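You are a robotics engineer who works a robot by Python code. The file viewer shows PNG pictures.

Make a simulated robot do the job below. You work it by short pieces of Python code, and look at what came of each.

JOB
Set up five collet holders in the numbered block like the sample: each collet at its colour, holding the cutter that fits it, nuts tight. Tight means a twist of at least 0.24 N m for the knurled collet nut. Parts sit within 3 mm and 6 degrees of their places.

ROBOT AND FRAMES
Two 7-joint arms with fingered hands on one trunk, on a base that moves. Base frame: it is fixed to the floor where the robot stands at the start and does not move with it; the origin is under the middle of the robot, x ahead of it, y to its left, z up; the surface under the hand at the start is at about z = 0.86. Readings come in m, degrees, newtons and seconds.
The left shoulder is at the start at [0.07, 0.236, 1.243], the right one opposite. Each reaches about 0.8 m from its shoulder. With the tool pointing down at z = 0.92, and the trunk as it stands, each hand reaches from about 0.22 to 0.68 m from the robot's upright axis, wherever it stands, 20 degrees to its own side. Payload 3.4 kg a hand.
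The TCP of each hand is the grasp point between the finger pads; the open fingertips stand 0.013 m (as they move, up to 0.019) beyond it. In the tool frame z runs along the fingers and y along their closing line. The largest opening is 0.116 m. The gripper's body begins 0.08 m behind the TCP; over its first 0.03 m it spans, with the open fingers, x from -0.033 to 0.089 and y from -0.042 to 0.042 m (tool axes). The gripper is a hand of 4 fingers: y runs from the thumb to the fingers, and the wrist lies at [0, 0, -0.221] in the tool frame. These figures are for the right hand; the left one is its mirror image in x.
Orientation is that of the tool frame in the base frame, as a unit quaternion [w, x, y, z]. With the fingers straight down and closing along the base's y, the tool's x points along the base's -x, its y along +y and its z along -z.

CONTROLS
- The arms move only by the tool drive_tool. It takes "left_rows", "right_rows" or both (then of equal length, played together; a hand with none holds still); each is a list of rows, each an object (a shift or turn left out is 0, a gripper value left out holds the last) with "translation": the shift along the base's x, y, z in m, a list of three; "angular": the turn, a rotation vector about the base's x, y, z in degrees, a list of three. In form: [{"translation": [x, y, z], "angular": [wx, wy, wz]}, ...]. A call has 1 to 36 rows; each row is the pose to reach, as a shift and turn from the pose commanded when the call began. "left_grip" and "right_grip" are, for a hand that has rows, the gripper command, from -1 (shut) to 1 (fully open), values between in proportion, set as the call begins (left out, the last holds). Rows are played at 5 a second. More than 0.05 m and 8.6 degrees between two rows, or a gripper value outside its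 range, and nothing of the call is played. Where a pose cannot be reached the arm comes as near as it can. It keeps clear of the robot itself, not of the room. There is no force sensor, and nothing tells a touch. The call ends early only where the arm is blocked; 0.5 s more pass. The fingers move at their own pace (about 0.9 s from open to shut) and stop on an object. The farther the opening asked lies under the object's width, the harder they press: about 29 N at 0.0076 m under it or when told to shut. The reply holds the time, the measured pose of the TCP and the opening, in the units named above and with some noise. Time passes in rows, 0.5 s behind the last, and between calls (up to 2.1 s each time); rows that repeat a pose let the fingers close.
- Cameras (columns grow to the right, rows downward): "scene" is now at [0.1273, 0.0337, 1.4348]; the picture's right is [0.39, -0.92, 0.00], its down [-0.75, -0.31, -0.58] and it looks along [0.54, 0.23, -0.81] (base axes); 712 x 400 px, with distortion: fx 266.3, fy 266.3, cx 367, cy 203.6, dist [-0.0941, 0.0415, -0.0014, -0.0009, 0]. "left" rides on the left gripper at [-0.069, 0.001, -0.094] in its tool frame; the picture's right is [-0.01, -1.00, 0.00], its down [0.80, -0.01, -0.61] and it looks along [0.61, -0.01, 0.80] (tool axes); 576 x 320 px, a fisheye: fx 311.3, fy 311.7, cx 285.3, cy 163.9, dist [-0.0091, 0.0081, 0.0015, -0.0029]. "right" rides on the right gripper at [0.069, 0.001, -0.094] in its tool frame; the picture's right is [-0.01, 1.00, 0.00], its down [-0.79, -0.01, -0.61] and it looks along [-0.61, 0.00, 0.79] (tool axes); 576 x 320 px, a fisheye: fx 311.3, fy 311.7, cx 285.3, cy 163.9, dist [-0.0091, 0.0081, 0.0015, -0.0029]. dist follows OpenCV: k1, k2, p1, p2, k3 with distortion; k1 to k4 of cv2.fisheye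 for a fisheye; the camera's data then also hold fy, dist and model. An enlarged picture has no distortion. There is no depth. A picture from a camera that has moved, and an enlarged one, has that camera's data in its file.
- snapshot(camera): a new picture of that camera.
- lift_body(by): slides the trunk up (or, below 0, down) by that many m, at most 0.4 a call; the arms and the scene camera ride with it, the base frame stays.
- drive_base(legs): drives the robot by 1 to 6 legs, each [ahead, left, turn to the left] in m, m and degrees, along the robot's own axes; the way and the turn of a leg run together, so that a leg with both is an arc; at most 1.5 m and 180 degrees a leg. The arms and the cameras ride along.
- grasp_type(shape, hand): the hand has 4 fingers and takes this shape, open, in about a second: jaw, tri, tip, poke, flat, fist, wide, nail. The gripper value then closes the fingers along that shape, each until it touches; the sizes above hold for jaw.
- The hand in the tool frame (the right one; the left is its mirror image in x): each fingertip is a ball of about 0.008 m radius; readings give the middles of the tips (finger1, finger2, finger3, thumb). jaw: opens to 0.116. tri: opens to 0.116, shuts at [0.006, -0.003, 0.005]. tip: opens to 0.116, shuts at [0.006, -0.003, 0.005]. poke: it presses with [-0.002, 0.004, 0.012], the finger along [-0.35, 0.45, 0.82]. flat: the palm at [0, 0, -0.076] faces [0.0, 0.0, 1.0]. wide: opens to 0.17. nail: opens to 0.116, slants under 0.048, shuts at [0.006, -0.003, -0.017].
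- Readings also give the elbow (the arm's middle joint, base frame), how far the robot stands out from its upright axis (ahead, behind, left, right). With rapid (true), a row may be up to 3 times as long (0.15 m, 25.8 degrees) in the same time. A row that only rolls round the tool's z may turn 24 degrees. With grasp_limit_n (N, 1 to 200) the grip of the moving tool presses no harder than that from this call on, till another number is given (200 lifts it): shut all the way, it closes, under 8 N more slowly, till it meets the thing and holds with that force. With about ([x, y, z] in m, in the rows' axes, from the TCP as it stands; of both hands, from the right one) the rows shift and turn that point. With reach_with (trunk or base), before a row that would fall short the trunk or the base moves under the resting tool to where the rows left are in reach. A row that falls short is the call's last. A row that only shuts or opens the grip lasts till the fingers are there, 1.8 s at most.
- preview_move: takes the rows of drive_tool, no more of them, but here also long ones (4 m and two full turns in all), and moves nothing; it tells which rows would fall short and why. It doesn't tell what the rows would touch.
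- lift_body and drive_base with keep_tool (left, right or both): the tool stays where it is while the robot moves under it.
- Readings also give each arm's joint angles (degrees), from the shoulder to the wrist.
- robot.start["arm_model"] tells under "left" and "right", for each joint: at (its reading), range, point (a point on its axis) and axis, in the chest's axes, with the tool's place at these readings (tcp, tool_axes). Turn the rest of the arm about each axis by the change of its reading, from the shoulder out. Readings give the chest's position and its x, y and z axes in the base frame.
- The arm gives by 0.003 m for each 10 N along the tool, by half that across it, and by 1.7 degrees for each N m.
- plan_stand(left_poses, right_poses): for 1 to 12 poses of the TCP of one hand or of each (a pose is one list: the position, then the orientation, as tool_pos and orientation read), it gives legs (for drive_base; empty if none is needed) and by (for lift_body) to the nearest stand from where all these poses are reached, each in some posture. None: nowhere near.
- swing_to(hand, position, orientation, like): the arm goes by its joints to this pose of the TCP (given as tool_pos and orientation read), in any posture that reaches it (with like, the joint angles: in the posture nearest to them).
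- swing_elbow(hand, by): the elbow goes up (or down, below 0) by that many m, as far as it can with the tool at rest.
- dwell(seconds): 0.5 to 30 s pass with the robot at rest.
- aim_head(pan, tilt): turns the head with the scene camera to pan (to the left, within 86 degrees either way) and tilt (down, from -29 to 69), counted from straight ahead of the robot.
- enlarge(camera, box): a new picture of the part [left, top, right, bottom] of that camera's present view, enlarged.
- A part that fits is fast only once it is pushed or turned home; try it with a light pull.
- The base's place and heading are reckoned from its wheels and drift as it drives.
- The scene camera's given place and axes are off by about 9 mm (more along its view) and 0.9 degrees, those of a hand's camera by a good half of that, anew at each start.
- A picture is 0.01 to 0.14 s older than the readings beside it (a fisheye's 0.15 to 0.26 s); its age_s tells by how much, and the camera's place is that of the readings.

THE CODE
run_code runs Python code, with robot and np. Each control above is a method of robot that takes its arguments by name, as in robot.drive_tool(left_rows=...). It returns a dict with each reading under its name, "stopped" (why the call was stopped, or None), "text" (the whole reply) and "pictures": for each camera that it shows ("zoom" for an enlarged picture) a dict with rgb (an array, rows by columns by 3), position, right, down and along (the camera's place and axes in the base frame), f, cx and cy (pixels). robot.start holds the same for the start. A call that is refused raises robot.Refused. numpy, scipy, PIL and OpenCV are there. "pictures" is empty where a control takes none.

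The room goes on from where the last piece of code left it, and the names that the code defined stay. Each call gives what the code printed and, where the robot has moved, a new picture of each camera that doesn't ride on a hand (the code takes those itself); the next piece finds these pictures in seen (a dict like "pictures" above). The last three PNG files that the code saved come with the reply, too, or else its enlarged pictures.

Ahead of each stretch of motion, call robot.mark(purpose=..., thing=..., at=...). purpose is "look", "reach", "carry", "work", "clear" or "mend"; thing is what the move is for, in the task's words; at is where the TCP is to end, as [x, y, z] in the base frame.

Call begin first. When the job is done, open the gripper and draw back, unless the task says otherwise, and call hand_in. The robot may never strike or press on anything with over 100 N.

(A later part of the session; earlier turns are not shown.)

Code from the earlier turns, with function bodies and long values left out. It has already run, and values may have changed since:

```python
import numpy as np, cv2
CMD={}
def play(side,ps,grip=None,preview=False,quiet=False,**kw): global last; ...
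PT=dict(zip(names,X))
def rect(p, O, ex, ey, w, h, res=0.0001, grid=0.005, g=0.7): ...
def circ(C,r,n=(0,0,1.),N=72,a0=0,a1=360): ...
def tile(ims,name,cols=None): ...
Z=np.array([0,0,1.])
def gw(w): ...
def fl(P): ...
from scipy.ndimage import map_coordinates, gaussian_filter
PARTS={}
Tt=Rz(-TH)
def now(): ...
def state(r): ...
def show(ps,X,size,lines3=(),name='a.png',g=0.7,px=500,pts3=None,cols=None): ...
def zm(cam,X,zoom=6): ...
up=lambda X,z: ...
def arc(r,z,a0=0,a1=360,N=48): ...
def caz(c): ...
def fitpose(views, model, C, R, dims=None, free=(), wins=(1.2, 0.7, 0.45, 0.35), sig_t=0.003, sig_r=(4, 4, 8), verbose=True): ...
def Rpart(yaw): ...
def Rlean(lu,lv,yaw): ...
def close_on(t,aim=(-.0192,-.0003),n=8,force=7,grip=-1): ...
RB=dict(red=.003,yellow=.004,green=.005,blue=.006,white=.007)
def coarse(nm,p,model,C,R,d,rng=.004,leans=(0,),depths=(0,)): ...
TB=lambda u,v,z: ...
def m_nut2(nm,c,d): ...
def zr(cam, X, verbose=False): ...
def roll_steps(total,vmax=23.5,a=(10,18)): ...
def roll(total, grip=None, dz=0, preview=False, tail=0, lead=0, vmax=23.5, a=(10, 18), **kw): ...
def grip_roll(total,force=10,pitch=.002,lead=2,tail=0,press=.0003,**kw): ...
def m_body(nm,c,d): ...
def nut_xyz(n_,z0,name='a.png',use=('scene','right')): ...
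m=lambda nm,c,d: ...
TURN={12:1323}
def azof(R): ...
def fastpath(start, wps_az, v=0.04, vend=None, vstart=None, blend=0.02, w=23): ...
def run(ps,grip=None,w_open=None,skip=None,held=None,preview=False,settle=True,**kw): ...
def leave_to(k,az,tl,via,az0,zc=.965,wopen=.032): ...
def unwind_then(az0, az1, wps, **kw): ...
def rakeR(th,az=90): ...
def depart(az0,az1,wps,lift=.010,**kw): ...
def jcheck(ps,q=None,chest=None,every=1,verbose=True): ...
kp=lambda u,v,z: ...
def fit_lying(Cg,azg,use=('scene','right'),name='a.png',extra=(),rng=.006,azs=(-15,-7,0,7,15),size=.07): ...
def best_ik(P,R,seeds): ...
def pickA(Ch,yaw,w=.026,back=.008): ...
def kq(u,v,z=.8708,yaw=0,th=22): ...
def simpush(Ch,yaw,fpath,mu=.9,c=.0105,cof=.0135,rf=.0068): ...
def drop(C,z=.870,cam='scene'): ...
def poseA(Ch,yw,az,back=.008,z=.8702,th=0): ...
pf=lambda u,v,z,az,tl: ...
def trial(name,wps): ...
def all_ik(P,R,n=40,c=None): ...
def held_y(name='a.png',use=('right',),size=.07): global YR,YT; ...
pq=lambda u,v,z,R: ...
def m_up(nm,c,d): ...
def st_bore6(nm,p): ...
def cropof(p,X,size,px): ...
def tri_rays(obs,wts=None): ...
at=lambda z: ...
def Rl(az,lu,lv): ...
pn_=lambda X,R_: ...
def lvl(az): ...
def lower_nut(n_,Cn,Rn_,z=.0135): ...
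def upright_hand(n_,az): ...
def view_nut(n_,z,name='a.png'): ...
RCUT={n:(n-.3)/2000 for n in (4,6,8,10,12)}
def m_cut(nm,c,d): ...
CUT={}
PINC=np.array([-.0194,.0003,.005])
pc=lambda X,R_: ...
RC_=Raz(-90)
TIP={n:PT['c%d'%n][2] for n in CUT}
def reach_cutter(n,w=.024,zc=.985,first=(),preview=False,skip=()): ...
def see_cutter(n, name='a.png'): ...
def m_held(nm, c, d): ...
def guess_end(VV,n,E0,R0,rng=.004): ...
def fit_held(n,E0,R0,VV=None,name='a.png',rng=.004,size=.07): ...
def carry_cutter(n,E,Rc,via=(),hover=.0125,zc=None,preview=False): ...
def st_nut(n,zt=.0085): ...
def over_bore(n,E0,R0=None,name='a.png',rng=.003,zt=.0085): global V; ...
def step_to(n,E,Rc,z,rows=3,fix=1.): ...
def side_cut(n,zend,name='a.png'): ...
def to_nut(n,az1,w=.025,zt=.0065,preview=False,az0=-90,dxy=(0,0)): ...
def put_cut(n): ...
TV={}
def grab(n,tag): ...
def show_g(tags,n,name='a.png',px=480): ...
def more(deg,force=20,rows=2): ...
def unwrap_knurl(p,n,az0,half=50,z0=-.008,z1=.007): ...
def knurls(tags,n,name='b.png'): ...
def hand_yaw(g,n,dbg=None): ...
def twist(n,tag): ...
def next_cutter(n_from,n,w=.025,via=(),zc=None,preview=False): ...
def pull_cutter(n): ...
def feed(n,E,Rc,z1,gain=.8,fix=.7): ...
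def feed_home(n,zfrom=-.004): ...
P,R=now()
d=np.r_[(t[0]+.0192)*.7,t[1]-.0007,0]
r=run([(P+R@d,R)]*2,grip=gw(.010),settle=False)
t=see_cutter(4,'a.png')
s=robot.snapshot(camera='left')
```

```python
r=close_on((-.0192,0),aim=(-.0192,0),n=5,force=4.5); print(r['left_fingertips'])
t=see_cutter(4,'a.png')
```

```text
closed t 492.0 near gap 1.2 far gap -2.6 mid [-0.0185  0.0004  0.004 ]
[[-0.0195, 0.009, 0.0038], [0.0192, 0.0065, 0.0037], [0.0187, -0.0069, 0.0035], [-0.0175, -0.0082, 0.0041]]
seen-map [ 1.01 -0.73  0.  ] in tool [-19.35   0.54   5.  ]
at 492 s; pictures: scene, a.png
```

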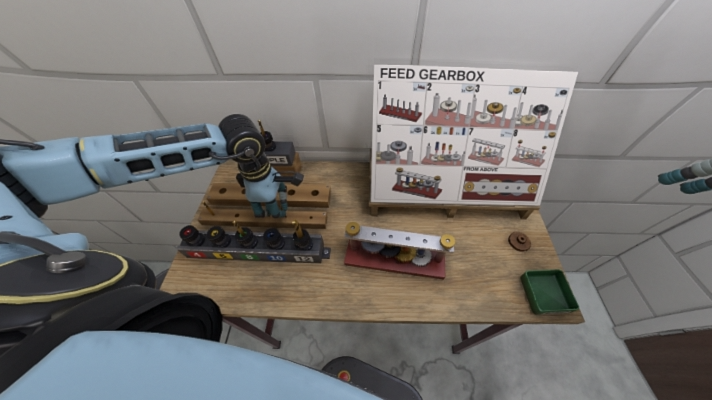

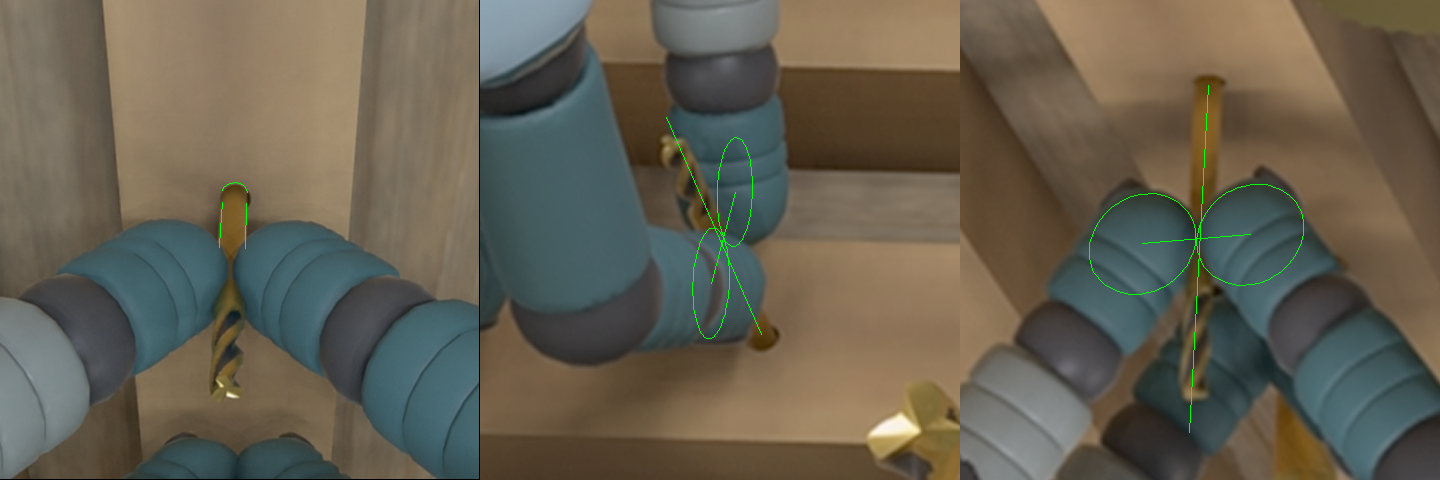

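```python
P,R=now(); robot.mark(purpose='carry',thing='4 mm cutter',at=fl(pc(PT['hh4']+Z*.024,RC_)[0]))
r=run([(P+Z*z_,R) for z_ in (.003,.008,.013,.016)],settle=False); print(r['left_fingertips'])
P,R=now(); G=P+R@PINC
VV=[('left',zm('left',G-Z*.01,2.6)),('scene',zr('scene',G)),('right',zr('right',G))]
show([p for _,p in VV],G-Z*.008,.075,[circ(up(CUT[4],TIP[4]+.016),.002)],'a.png',px=540);
```

```text
t 493.3 pin(table) [0.6   0.203 0.927] reported-mine mm [-0.8 -0.2 -0.9] deg [-0.05 -0.21  0.24] w 0.0002 q [47.2, 86.5, -62.3, 118.4, -99.6, 77.4, -125.9] cz 1.2396
[[-0.0195, 0.009, 0.0038], [0.0192, 0.0065, 0.0037], [0.0187, -0.0069, 0.0035], [-0.0175, -0.0082, 0.0041]]
at 493 s; pictures: scene, a.png
```

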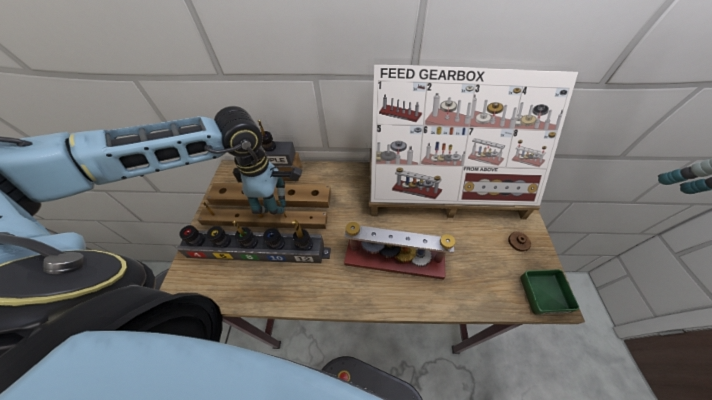

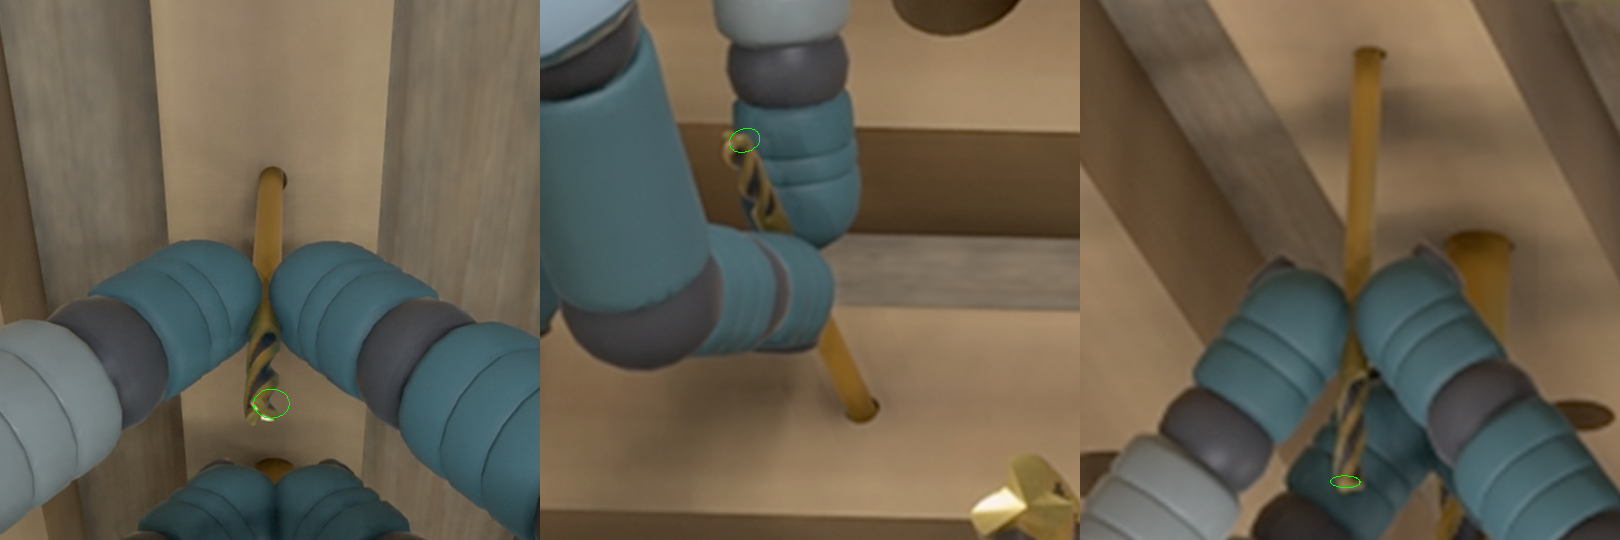

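```python
P,R=now(); PARTS.pop('c4')
r=run([(P+Z*z_,R) for z_ in (.004,.011,.022,.037,.053,.068,.078,.082)]); print(r['left_fingertips'])
P,R=now(); E,Rc=fit_held(4,P+R@PINC-Z*.0465,Rpart(0),rng=.005)
```

```text
t 495.4 pin(table) [0.6   0.203 1.009] reported-mine mm [-0.5 -2.  -2.5] deg [-0.09 -0.23  0.27] w 0.0002 q [53.7, 89.0, -54.5, 121.2, -91.1, 89.2, -126.1] cz 1.2396
[[-0.0195, 0.009, 0.0038], [0.0192, 0.0065, 0.0037], [0.0187, -0.0069, 0.0035], [-0.0175, -0.0082, 0.0041]]
coarse [-0.2  1.5 -1.7] [0.12, 0.12]
fit [('s0', '23/24'), ('s1', '21/24'), ('s2', '14/14'), ('r0', '24/24'), ('r1', '24/24'), ('r2', '14/14')] {}
end (table) [0.5997 0.2034 0.9609] lean [-1.39 -0.05] in tool [-18.38   0.03  53.08]
at 495 s; pictures: scene, a.png
```

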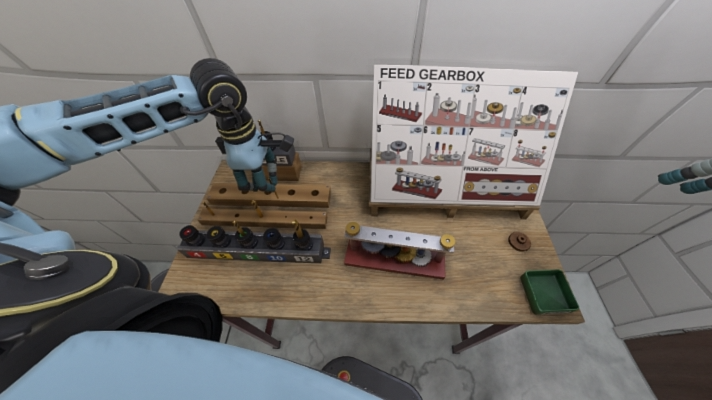

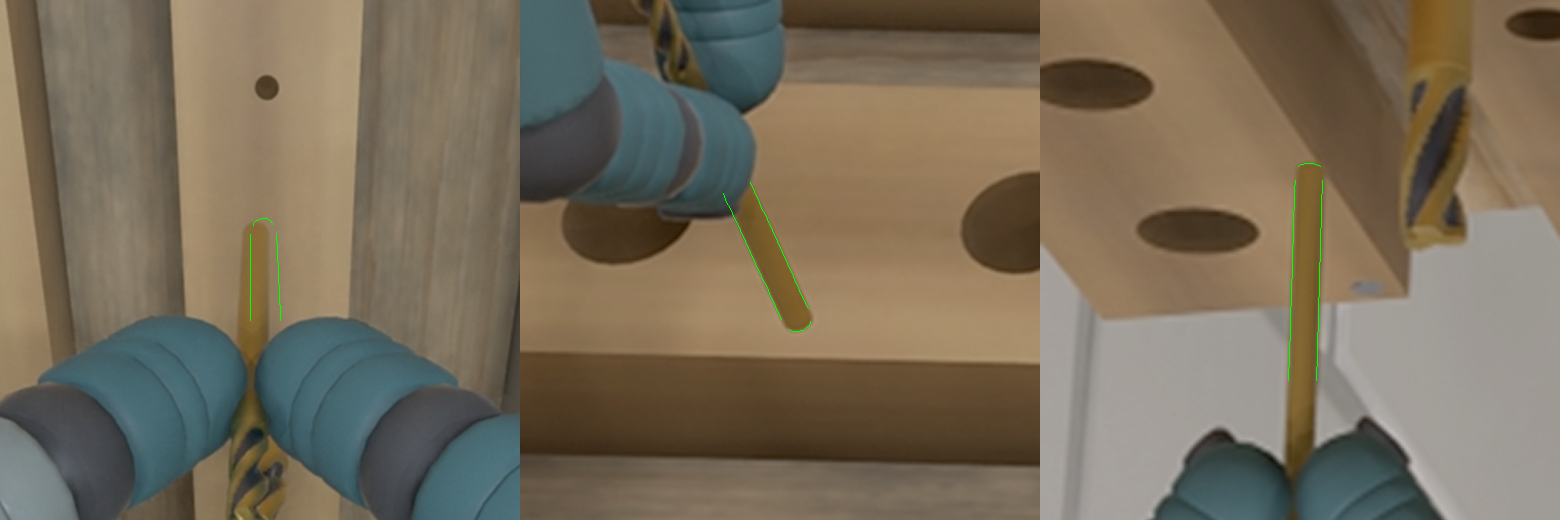

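```python
E0=carry_cutter(4,E,Rlean(-.7,0,0),via=[TB(.572,.30,.967)]); E,Rc=over_bore(4,E0)
```

```text
11 [('N4', 3.8), ('K4', 8.2), ('Hhole4', 12.2), ('c10', 22.2)]
margins [112.  18.  71.  21.  74.  26.   8.] err [0. 0.] q end [  58.  128.  -76.  122.  -79.   70. -164.]
t 498.3 pin(table) [0.514  0.3949 0.9977] reported-mine mm [-0.7 -0.6  0.1] deg [-0.17 -0.05  0.27] w 0.0002 q [59.0, 128.7, -77.0, 123.0, -79.5, 70.4, -163.7] cz 1.2407
[[-0.0193, 0.0085, 0.0051], [0.0192, 0.0065, 0.0037], [0.0187, -0.0069, 0.0035], [-0.0175, -0.0082, 0.0041]]
coarse [ 0.6  3.4 -1.2] [0.72, 0.72]
static cams: end-H [-0.53  0.95 14.35] lean [0.33 1.06]
fit l0:22/24 l1:3/24 l2:14/14 ls0:13/14 ls1:13/14 ls2:20/20 ls3:5/12 ls4:9/12 s0:24/24 s1:16/24 s2:13/14 ss0:14/14 ss1:14/14 ss2:20/20 ss3:12/12 ss4:4/12 r0:24/24 r1:24/24 r2:10/14 rs0:14/14 rs1:13/14 rs2:8/20 | shifts [[-1.21, 1.02, -0.62], [0.43, -0.14, 0.11], [0.54, -0.17, -0.18]] {}
all cams:    end-H [ 0.03  0.82 14.28] lean [0.47 1.73]
at 498 s; pictures: scene, a.png
```

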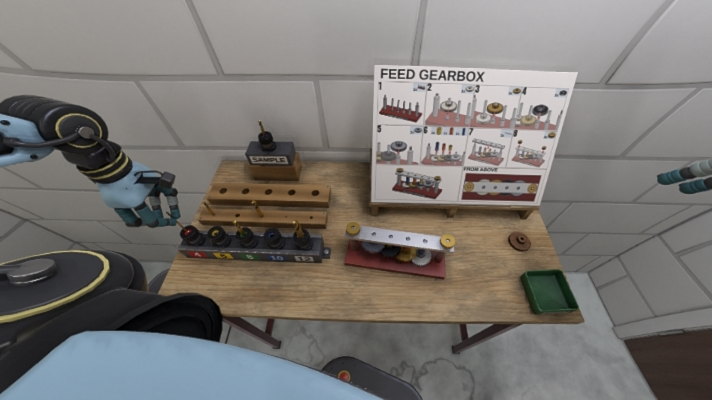

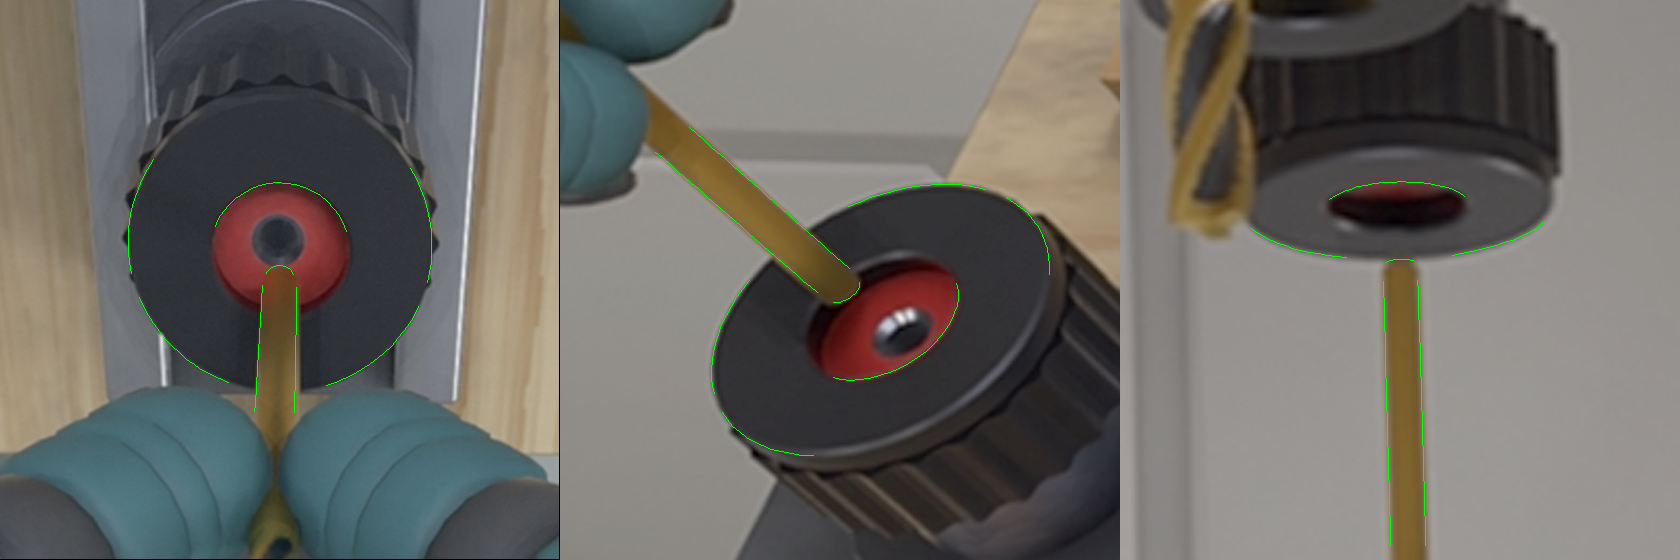

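```python
E=E+Tt.T@np.array([-.0002,0,0])
E0,R0=step_to(4,E,Rc,.0068,fix=.6)
def end_vs_bore(n,E0,R0,col,name='a.png'):
    T_=PT['hh%d'%n]; B0=T_+Z*.0043; d={'r':RCUT[n],'top':.018}; ims=[]; P,R=now()
    for nm,p in (('left',zm('left',B0,4)),('scene',zr('scene',B0))):
        mb=lambda nm,c,d_:[arc(RB[col],0,caz(c)-100,caz(c)+100,24)]
        B,_=coarse(nm,p,mb,B0,Rpart(0),{},rng=.002,depths=(0,)); Ee,_=coarse(nm,p,m_held,E0+(B-B0),R0,d,rng=.0015,depths=(0,))
        B,_,_=fitpose([(nm,p)],mb,B,Rpart(0),{},wins=(.4,.3),sig_r=(.01,.01,.01),sig_t=.0003,verbose=False)
        Ee,Re,_=fitpose([(nm,p)],m_held,Ee,R0,d,wins=(.5,.35),sig_r=(1,1,.01),sig_t=.0003,verbose=False)
        c=p['position']; Bz=c+(B-c)*(B0[2]-c[2])/(B[2]-c[2]); Ez=c+(Ee-c)*(E0[2]-c[2])/(Ee[2]-c[2])
        print(nm,'end-bore (u,v) mm',np.round(Tt@(Ez-Bz)*1000,2)[:2],' per mm of height',np.round(Tt@((c-Ez)/(c-Ez)[2]),2)[:2])
        ims+=show([p],B0,.03,[B+mb(nm,c-B,{})[0][0]]+[Ee+x@Re.T for x,_ in m_held(nm,(c-Ee)@Re,d)],None,px=560)
    tile(ims,name)
end_vs_bore(4,E0,R0,'red')
```

```text
t 499.3 pin(table) [0.5139 0.3932 0.9902] reported-mine mm [-0.5 -0.  -1.1] deg [-0.18 -0.2   0.12] w 0.0002 q [58.3, 128.3, -77.7, 123.9, -81.5, 68.9, -162.0] cz 1.2407
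left end-bore (u,v) mm [0.31 0.35]  per mm of height [-0.02 -0.42]
scene end-bore (u,v) mm [0.41 0.39]  per mm of height [-0.56 -0.81]
at 499 s; pictures: scene, a.png
```

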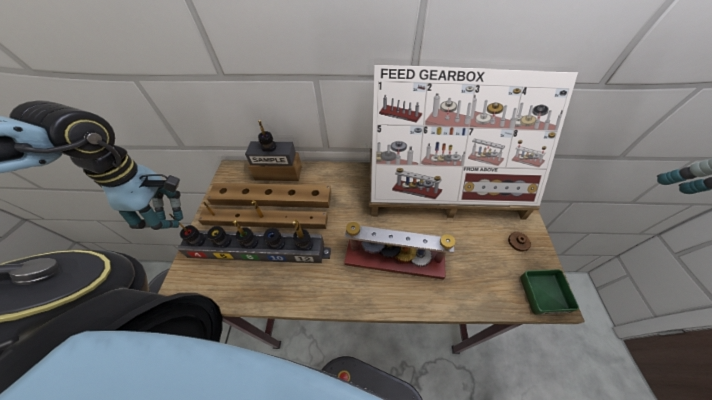

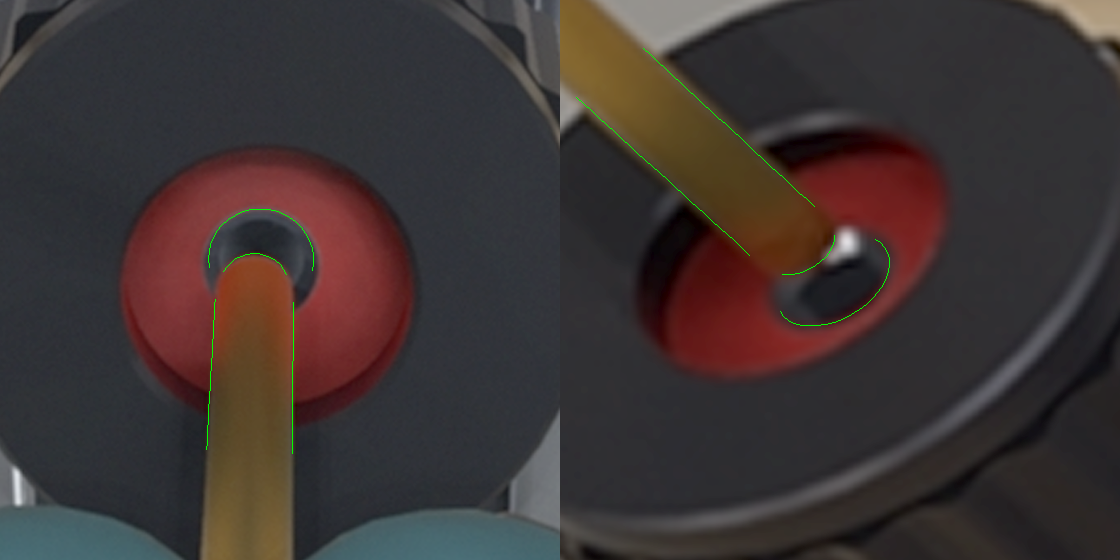

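```python
E=E0+Tt.T@np.array([.00035,.00035,0]); r=feed(4,E,R0,-.004,gain=.7,fix=0)
```

```text
t 500.7 pin(table) [0.5137 0.393  0.9794] reported-mine mm [-0.8 -1.  -0.3] deg [-0.21 -0.1   0.14] w 0.0002 q [57.7, 127.5, -79.1, 123.9, -82.7, 67.1, -161.3] cz 1.2407
[[-0.0193, 0.0085, 0.0051], [0.0192, 0.0065, 0.0037], [0.0187, -0.0069, 0.0035], [-0.0175, -0.0082, 0.0041]]
at 501 s; pictures: scene, a.png
```

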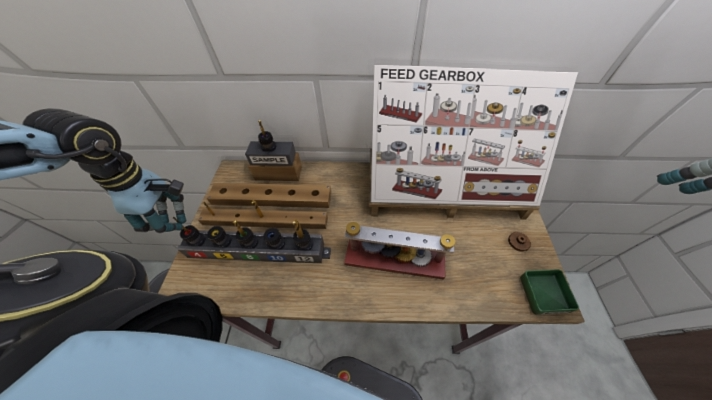

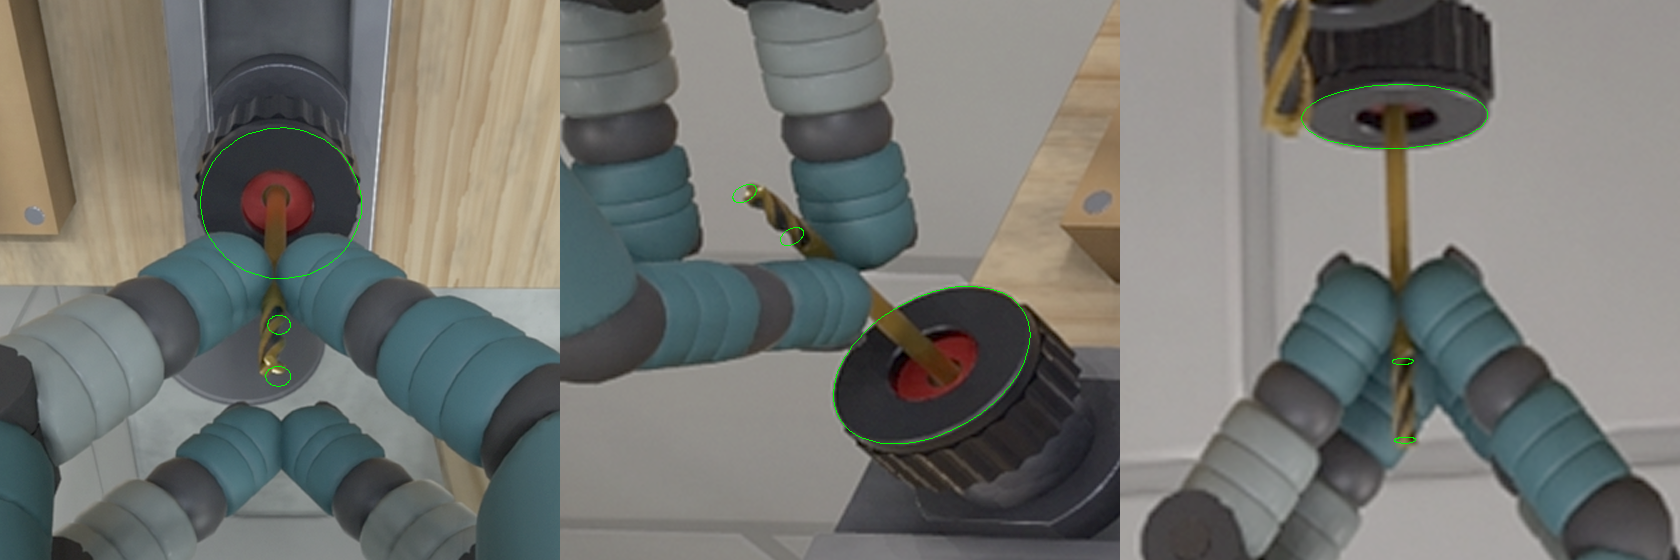

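```python
feed_home(4)
```

```text
t 502.3 pin(table) [0.5137 0.393  0.9574] reported-mine mm [ 0.4 -1.6  0.4] deg [-0.15 -0.11  0.16] w 0.0002 q [56.4, 125.5, -82.0, 123.1, -84.9, 63.5, -160.3] cz 1.2408
[[-0.0193, 0.0085, 0.0051], [0.0192, 0.0065, 0.0037], [0.0187, -0.0069, 0.0035], [-0.0175, -0.0082, 0.0041]]
at 502 s; pictures: scene, a.png
```

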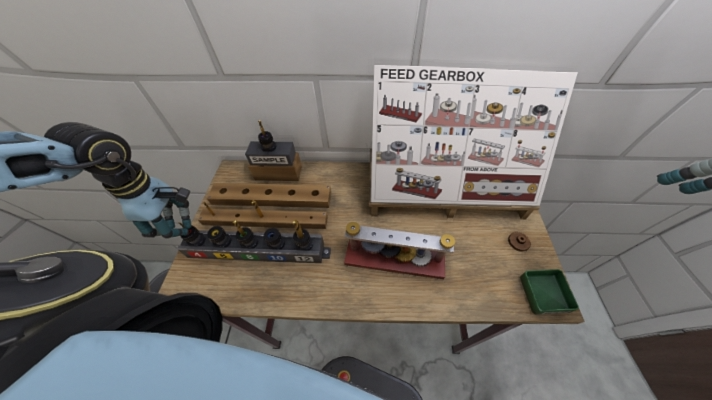

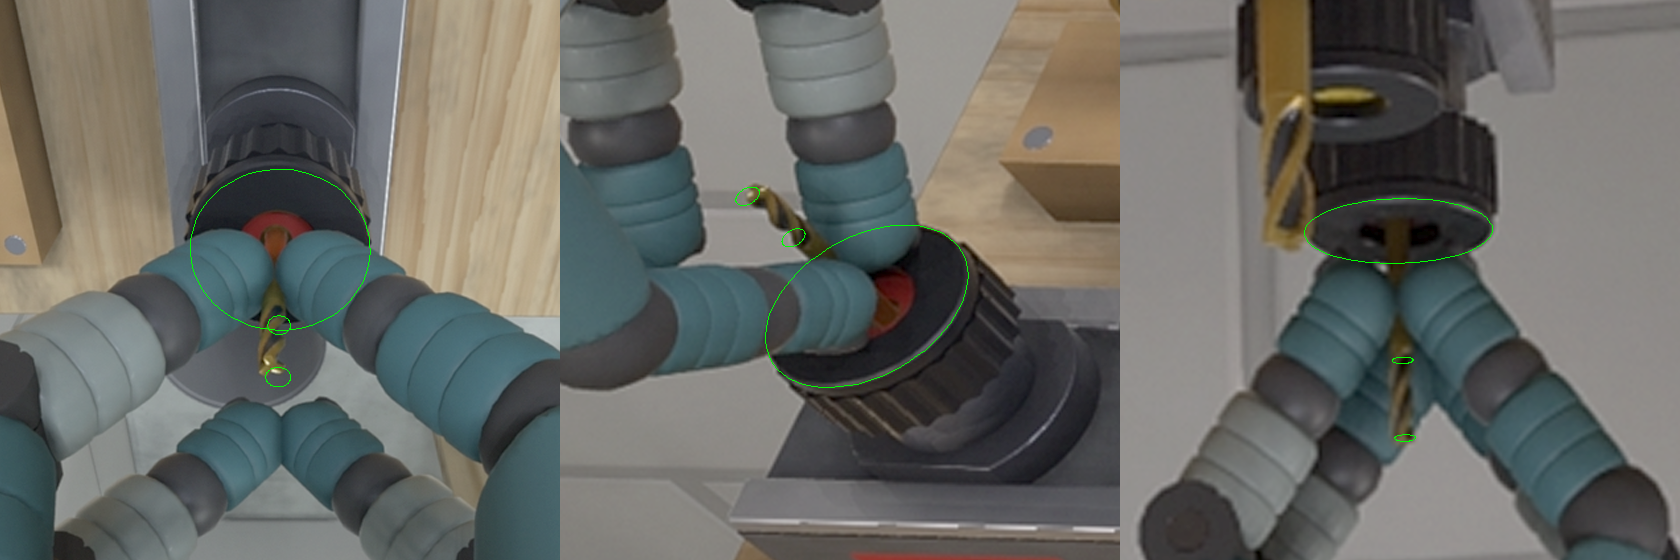

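```python
put_cut(4); r=to_nut(4,120,w=.024,dxy=(-.0002,-.0003))
robot.mark(purpose='work',thing='collet nut',at=fl(now()[0]))
r=grip_roll(145,force=20,pitch=.0015,lead=3,tail=1,press=0.0,vmax=21,a=(7,14)); print(r['left_fingertips']); TURN[4]+=145
g=twist(4,'4a'); knurls(['4a'],4); show_g(['4a'],4,px=520)
```

```text
16 [('N6', 1.3), ('K6', 10.2), ('Hhole6', 10.9), ('block', 21.3)]
margins [113.  22.  63.  20.  77.  51.  11.] err [0. 0.] q end [ 51. 123. -81. 123. -86.  58.  53.]
t 505.9 pin(table) [0.5032 0.4111 0.9386] reported-mine mm [-0.9 -0.8 -0.9] deg [ 0.01 -0.14  0.15] w 0.0235 q [52.5, 123.4, -82.3, 124.4, -86.6, 58.8, 53.4] cz 1.2401
t 509.2 pin(table) [0.5301 0.3873 0.938 ] reported-mine mm [ 1.4  0.4 -3.1] deg [ 0.   -0.22  0.07] w 0.0109 q [54.0, 123.2, -83.7, 124.5, -87.6, 58.8, -91.5] cz 1.2398
[[-0.0189, 0.0114, 0.0037], [0.0185, 0.0085, 0.0036], [0.019, -0.0109, 0.0036], [-0.0203, -0.0096, 0.0031]]
4a az -25.0 rails (np.float64(0.54), 3.43) reading 0.07
at 509 s; pictures: scene, b.png, a.png
```

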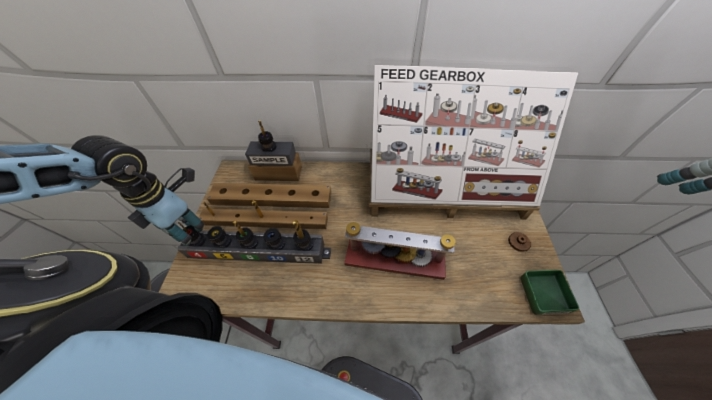

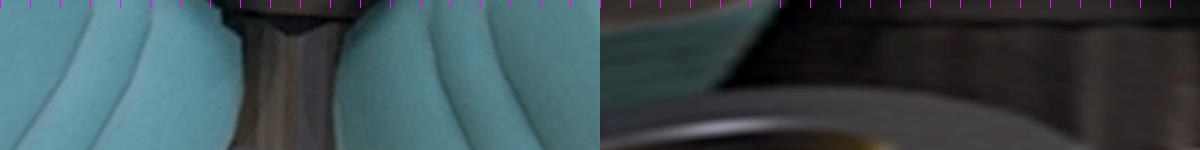

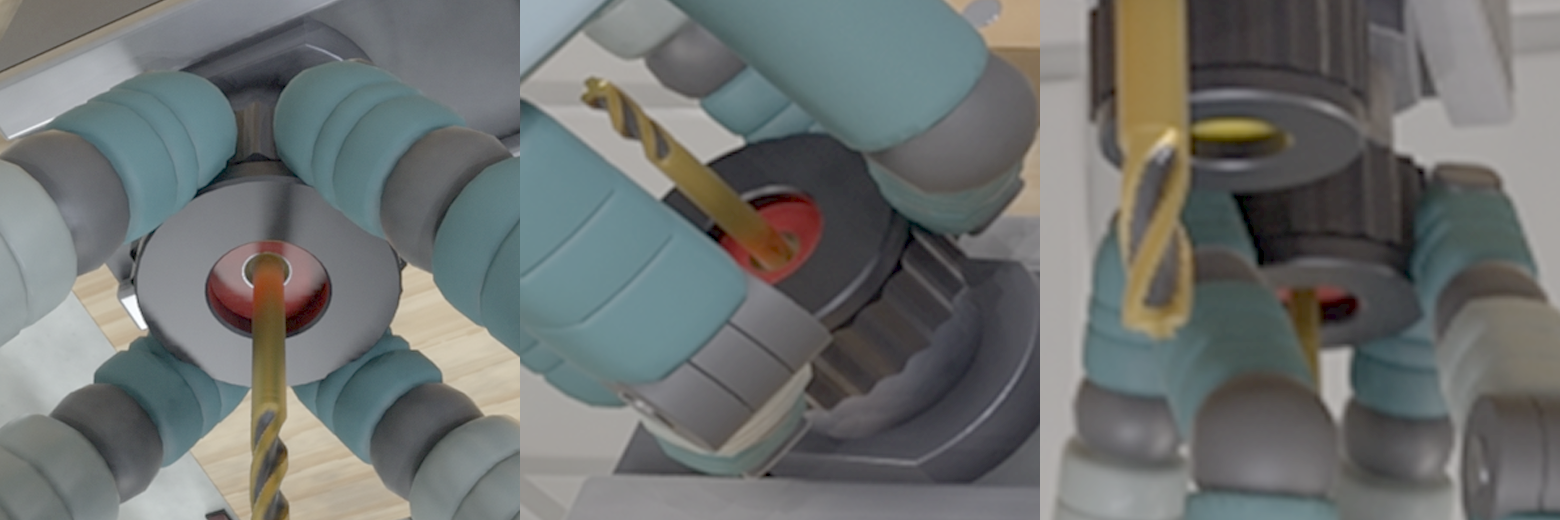

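```python
r=more(20); TURN[4]+=20; g=twist(4,'4b'); knurls(['4a','4b'],4); show_g(['4b'],4,px=520)
```

```text
t 510.2 pin(table) [0.5264 0.3819 0.9379] reported-mine mm [ 0.7 -0.1 -2.1] deg [-0.03 -0.31 -0.04] w 0.0105 q [55.1, 123.2, -84.4, 124.4, -87.9, 59.3, -111.7] cz 1.2393
[[-0.0189, 0.0114, 0.0037], [0.0194, 0.0081, 0.0026], [0.019, -0.0109, 0.0036], [-0.0207, -0.0091, 0.0023]]
4b az -45.0 rails (np.float64(0.76), 2.7) reading -0.04
at 510 s; pictures: scene, b.png, a.png
```

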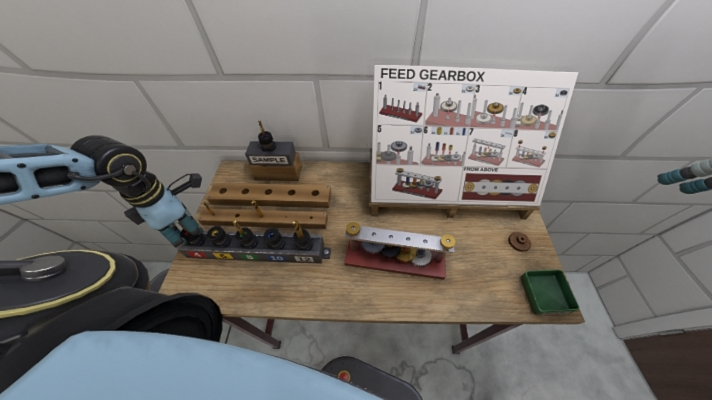

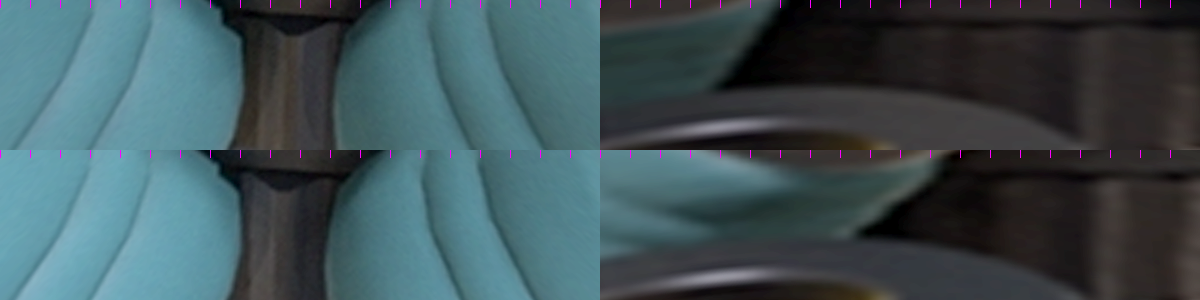

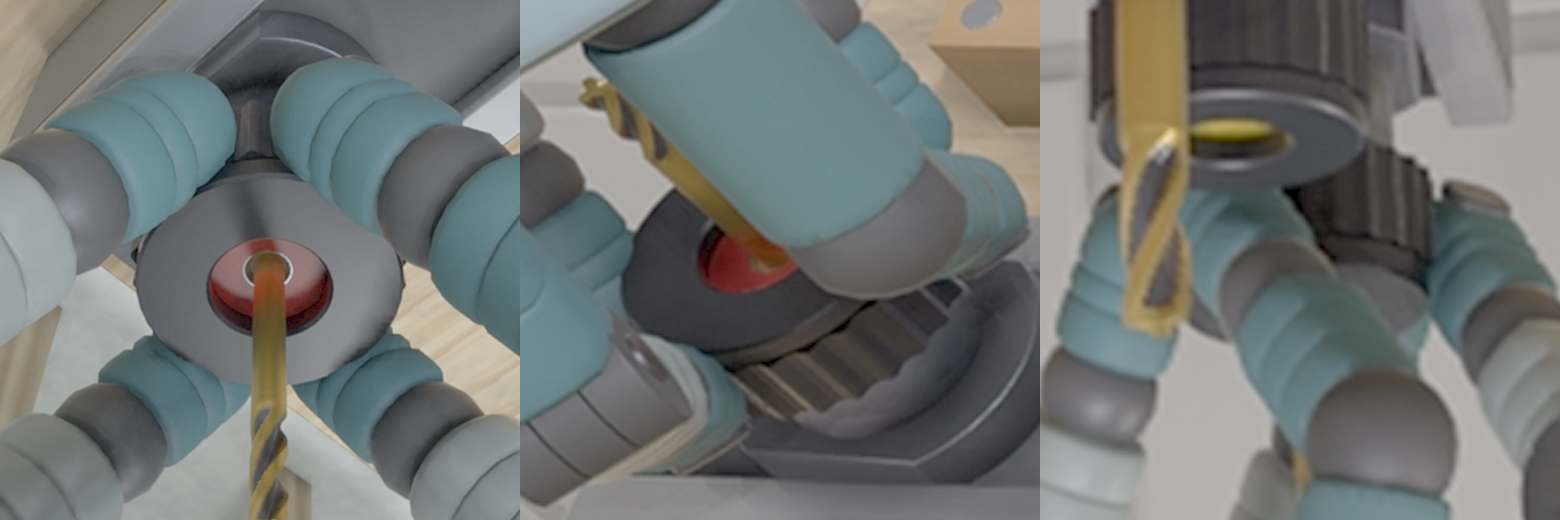

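```python
r=more(16); TURN[4]+=16; g=twist(4,'4c'); knurls(['4a','4b','4c'],4); show_g(['4c'],4,px=520)
```

```text
t 511.1 pin(table) [0.5223 0.3787 0.9379] reported-mine mm [ 0.7  0.7 -3. ] deg [-0.07 -0.41  0.48] w 0.0098 q [54.7, 123.4, -84.1, 124.6, -87.9, 58.8, -127.1] cz 1.2393
[[-0.0189, 0.0114, 0.0037], [0.0184, 0.0073, 0.0026], [0.019, -0.0109, 0.0036], [-0.0215, -0.0075, 0.0023]]
4c az -61.0 rails (np.float64(1.06), 1.96) reading 0.48
at 511 s; pictures: scene, b.png, a.png
```

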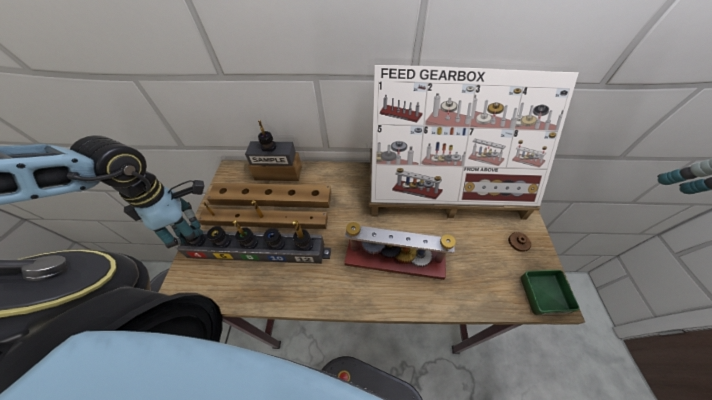

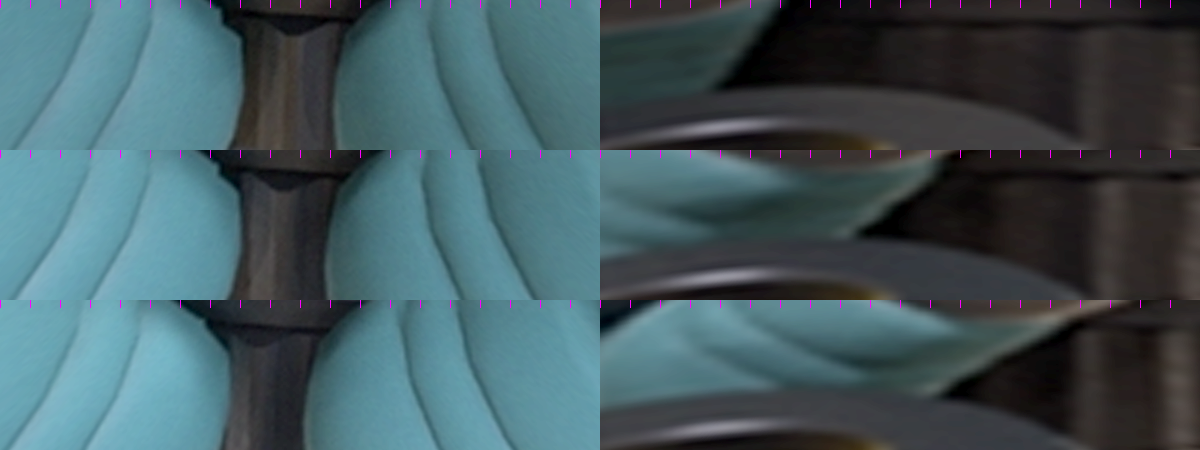

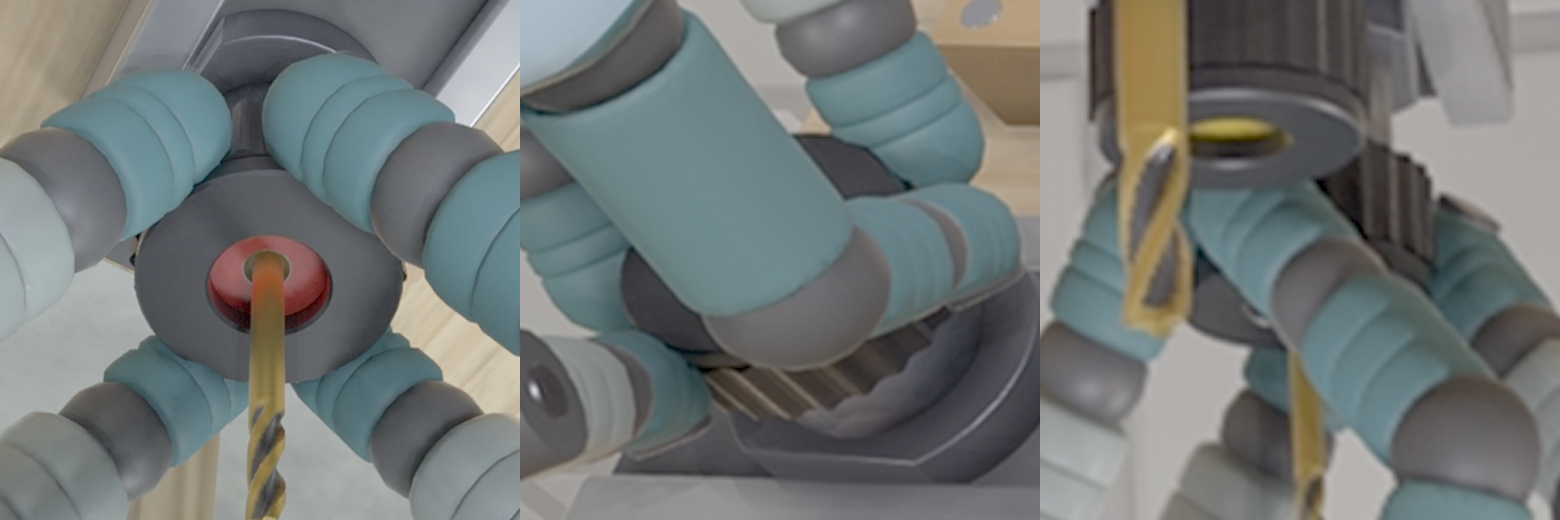

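```python
r=more(16); TURN[4]+=16; g=twist(4,'4d'); knurls(['4a','4b','4c','4d'],4); show_g(['4d'],4,px=520)
```

```text
t 512.2 pin(table) [0.5174 0.3768 0.9378] reported-mine mm [ 3.6  1.4 -1.7] deg [-0.09 -0.44  0.74] w 0.0074 q [54.2, 123.4, -83.8, 124.4, -87.5, 58.6, -143.2] cz 1.2388
[[-0.0189, 0.0124, 0.0034], [0.019, 0.0022, 0.0006], [0.0192, -0.0072, 0.0027], [-0.0231, -0.0036, 0.0004]]
4d az -77.0 rails (np.float64(1.0), 1.79) reading 0.74
at 512 s; pictures: scene, b.png, a.png
```

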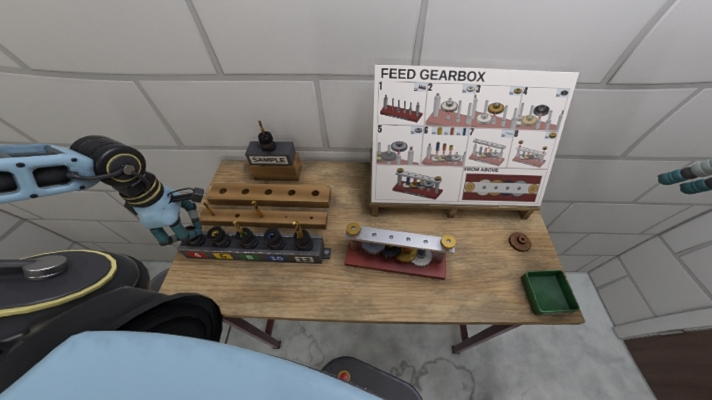

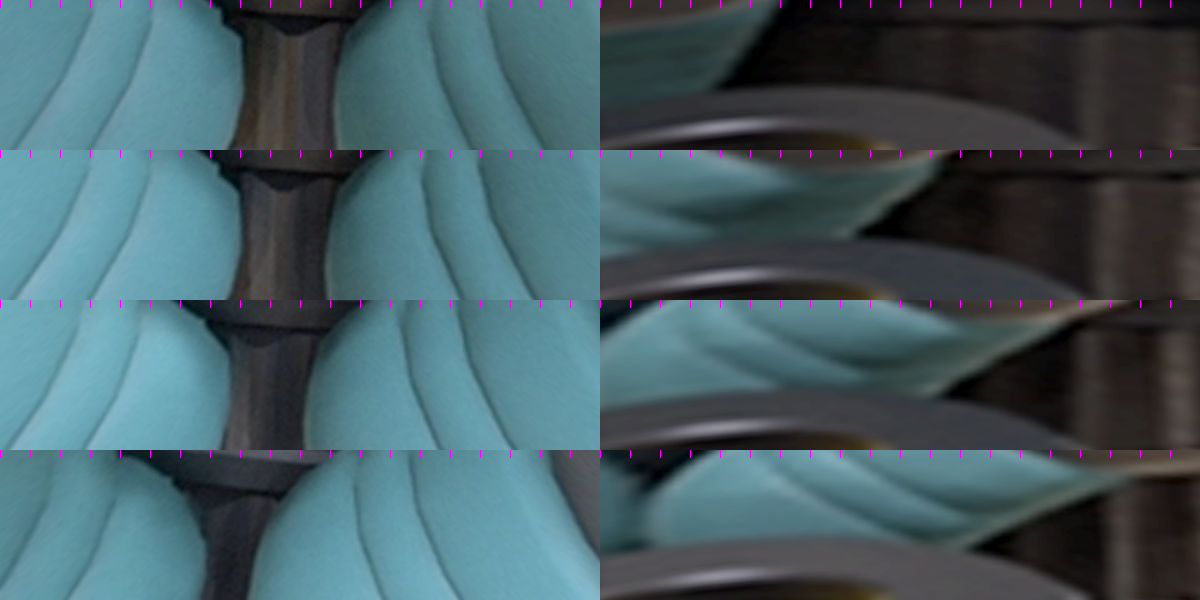

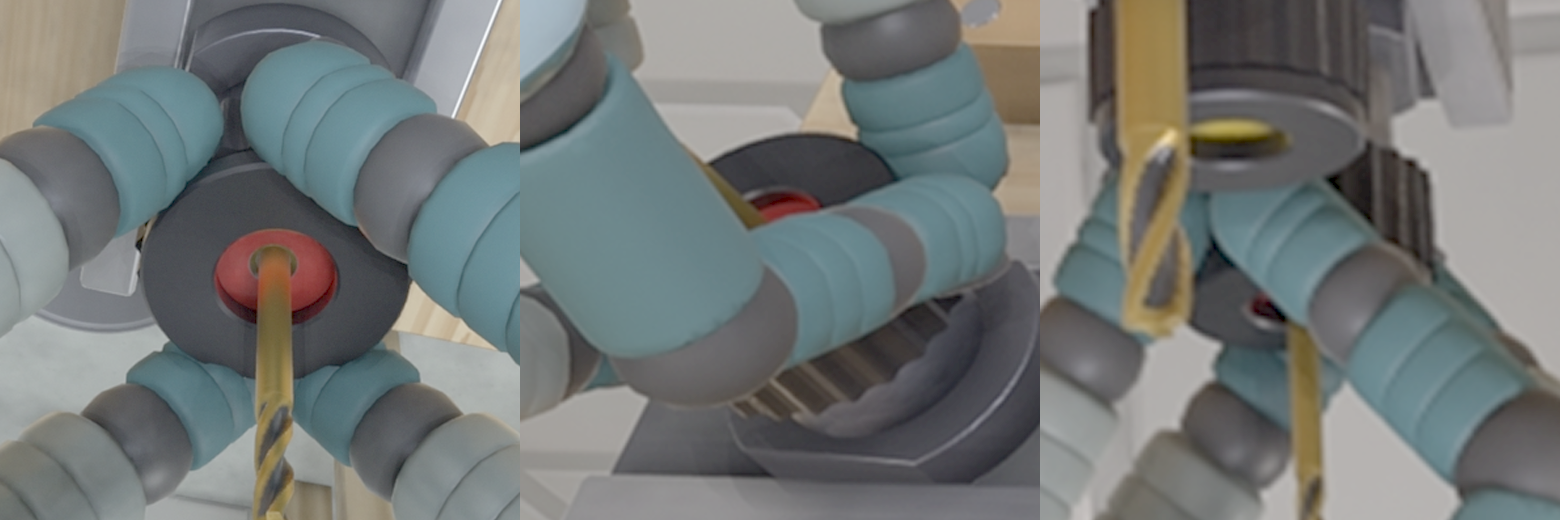

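```python
def pose_change(gA,gB,n,verbose=True):
    # pose of the hand camera in B relative to A (both taken at one commanded pose, or each with its own), from the table's grain and the block
    v0=(Tt@PT['hh%d'%n])[1]; out=[]
    for z,O,W in ((.86,TB(.5135,v0,.86),.34),):
        ims=[]; ms=[]
        for g in (gA,gB):
            p=g['m']; res=.00025; im=rect(p,O,-Tt[1],Tt[0],W,W,res=res,grid=0,g=.7).astype(np.float32); ny,nx=im.shape[:2]
            sm=gaussian_filter(im,(3,3,0)); wood=(sm[...,0]>1.13*sm[...,2])&(sm[...,0]<1.45*sm[...,2])&(sm.sum(2)>200)
            yy,xx=np.mgrid[:ny,:nx]; u=.5135+(ny/2-yy)*res; v=v0-(xx-nx/2)*res
            wood&=(u<.565)&(u>.37)&(v<.46); wood=cv2.erode(wood.astype(np.uint8),np.ones((21,21),np.uint8))
            gr=im.mean(2); ims.append((gaussian_filter(gr,1.2)-gaussian_filter(gr,7)).astype(np.float32)); ms.append(wood)
        m=ms[0]&ms[1]; Wm=np.eye(2,3,dtype=np.float32)
        best=None
        for dx in range(-16,17,4):
            for dy in range(-16,17,2):
                s=(ims[0]*np.roll(ims[1],(-dy,-dx),(0,1))*m).sum()
                if best is None or s>best[0]: best=(s,dx,dy)
        Wm[:,2]=best[1:]
        cc,Wm=cv2.findTransformECC(ims[0]*m,ims[1],Wm,cv2.MOTION_EUCLIDEAN,(3,100,1e-6),cv2.dilate(m,np.ones((3,3),np.uint8)),3)
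        ang=np.degrees(np.arctan2(Wm[1,0],Wm[0,0])); out.append((round(float(ang),2),round(float(cc),2),int(m.sum())))
    return out,ims,m
robot.mark(purpose='work',thing='collet nut',at=fl(now()[0]))
r=play('left',[CMD['left']]*2,grip=gw(.024),quiet=True); state(r); g=twist(4,'4e')
o,ims,m=pose_change(TV['4d'],TV['4e'],4); print(o)
tile([np.clip(128+i*m*20,0,255).astype(np.uint8)[::2,::2,None].repeat(3,2) for i in ims],'a.png'); knurls(['4c','4d','4e'],4)
```

```text
t 514.1 pin(table) [0.5174 0.3768 0.9378] reported-mine mm [-1.8 -0.9 -1. ] deg [-0.05 -0.24  0.23] w 0.0223 q [54.2, 123.4, -83.8, 124.6, -87.5, 58.9, -143.4] cz 1.24
4e az -77.0 rails (np.float64(0.32), 1.68) reading 0.23
[(-0.72, 0.87, 202020)]
at 514 s; pictures: scene, a.png, b.png
```

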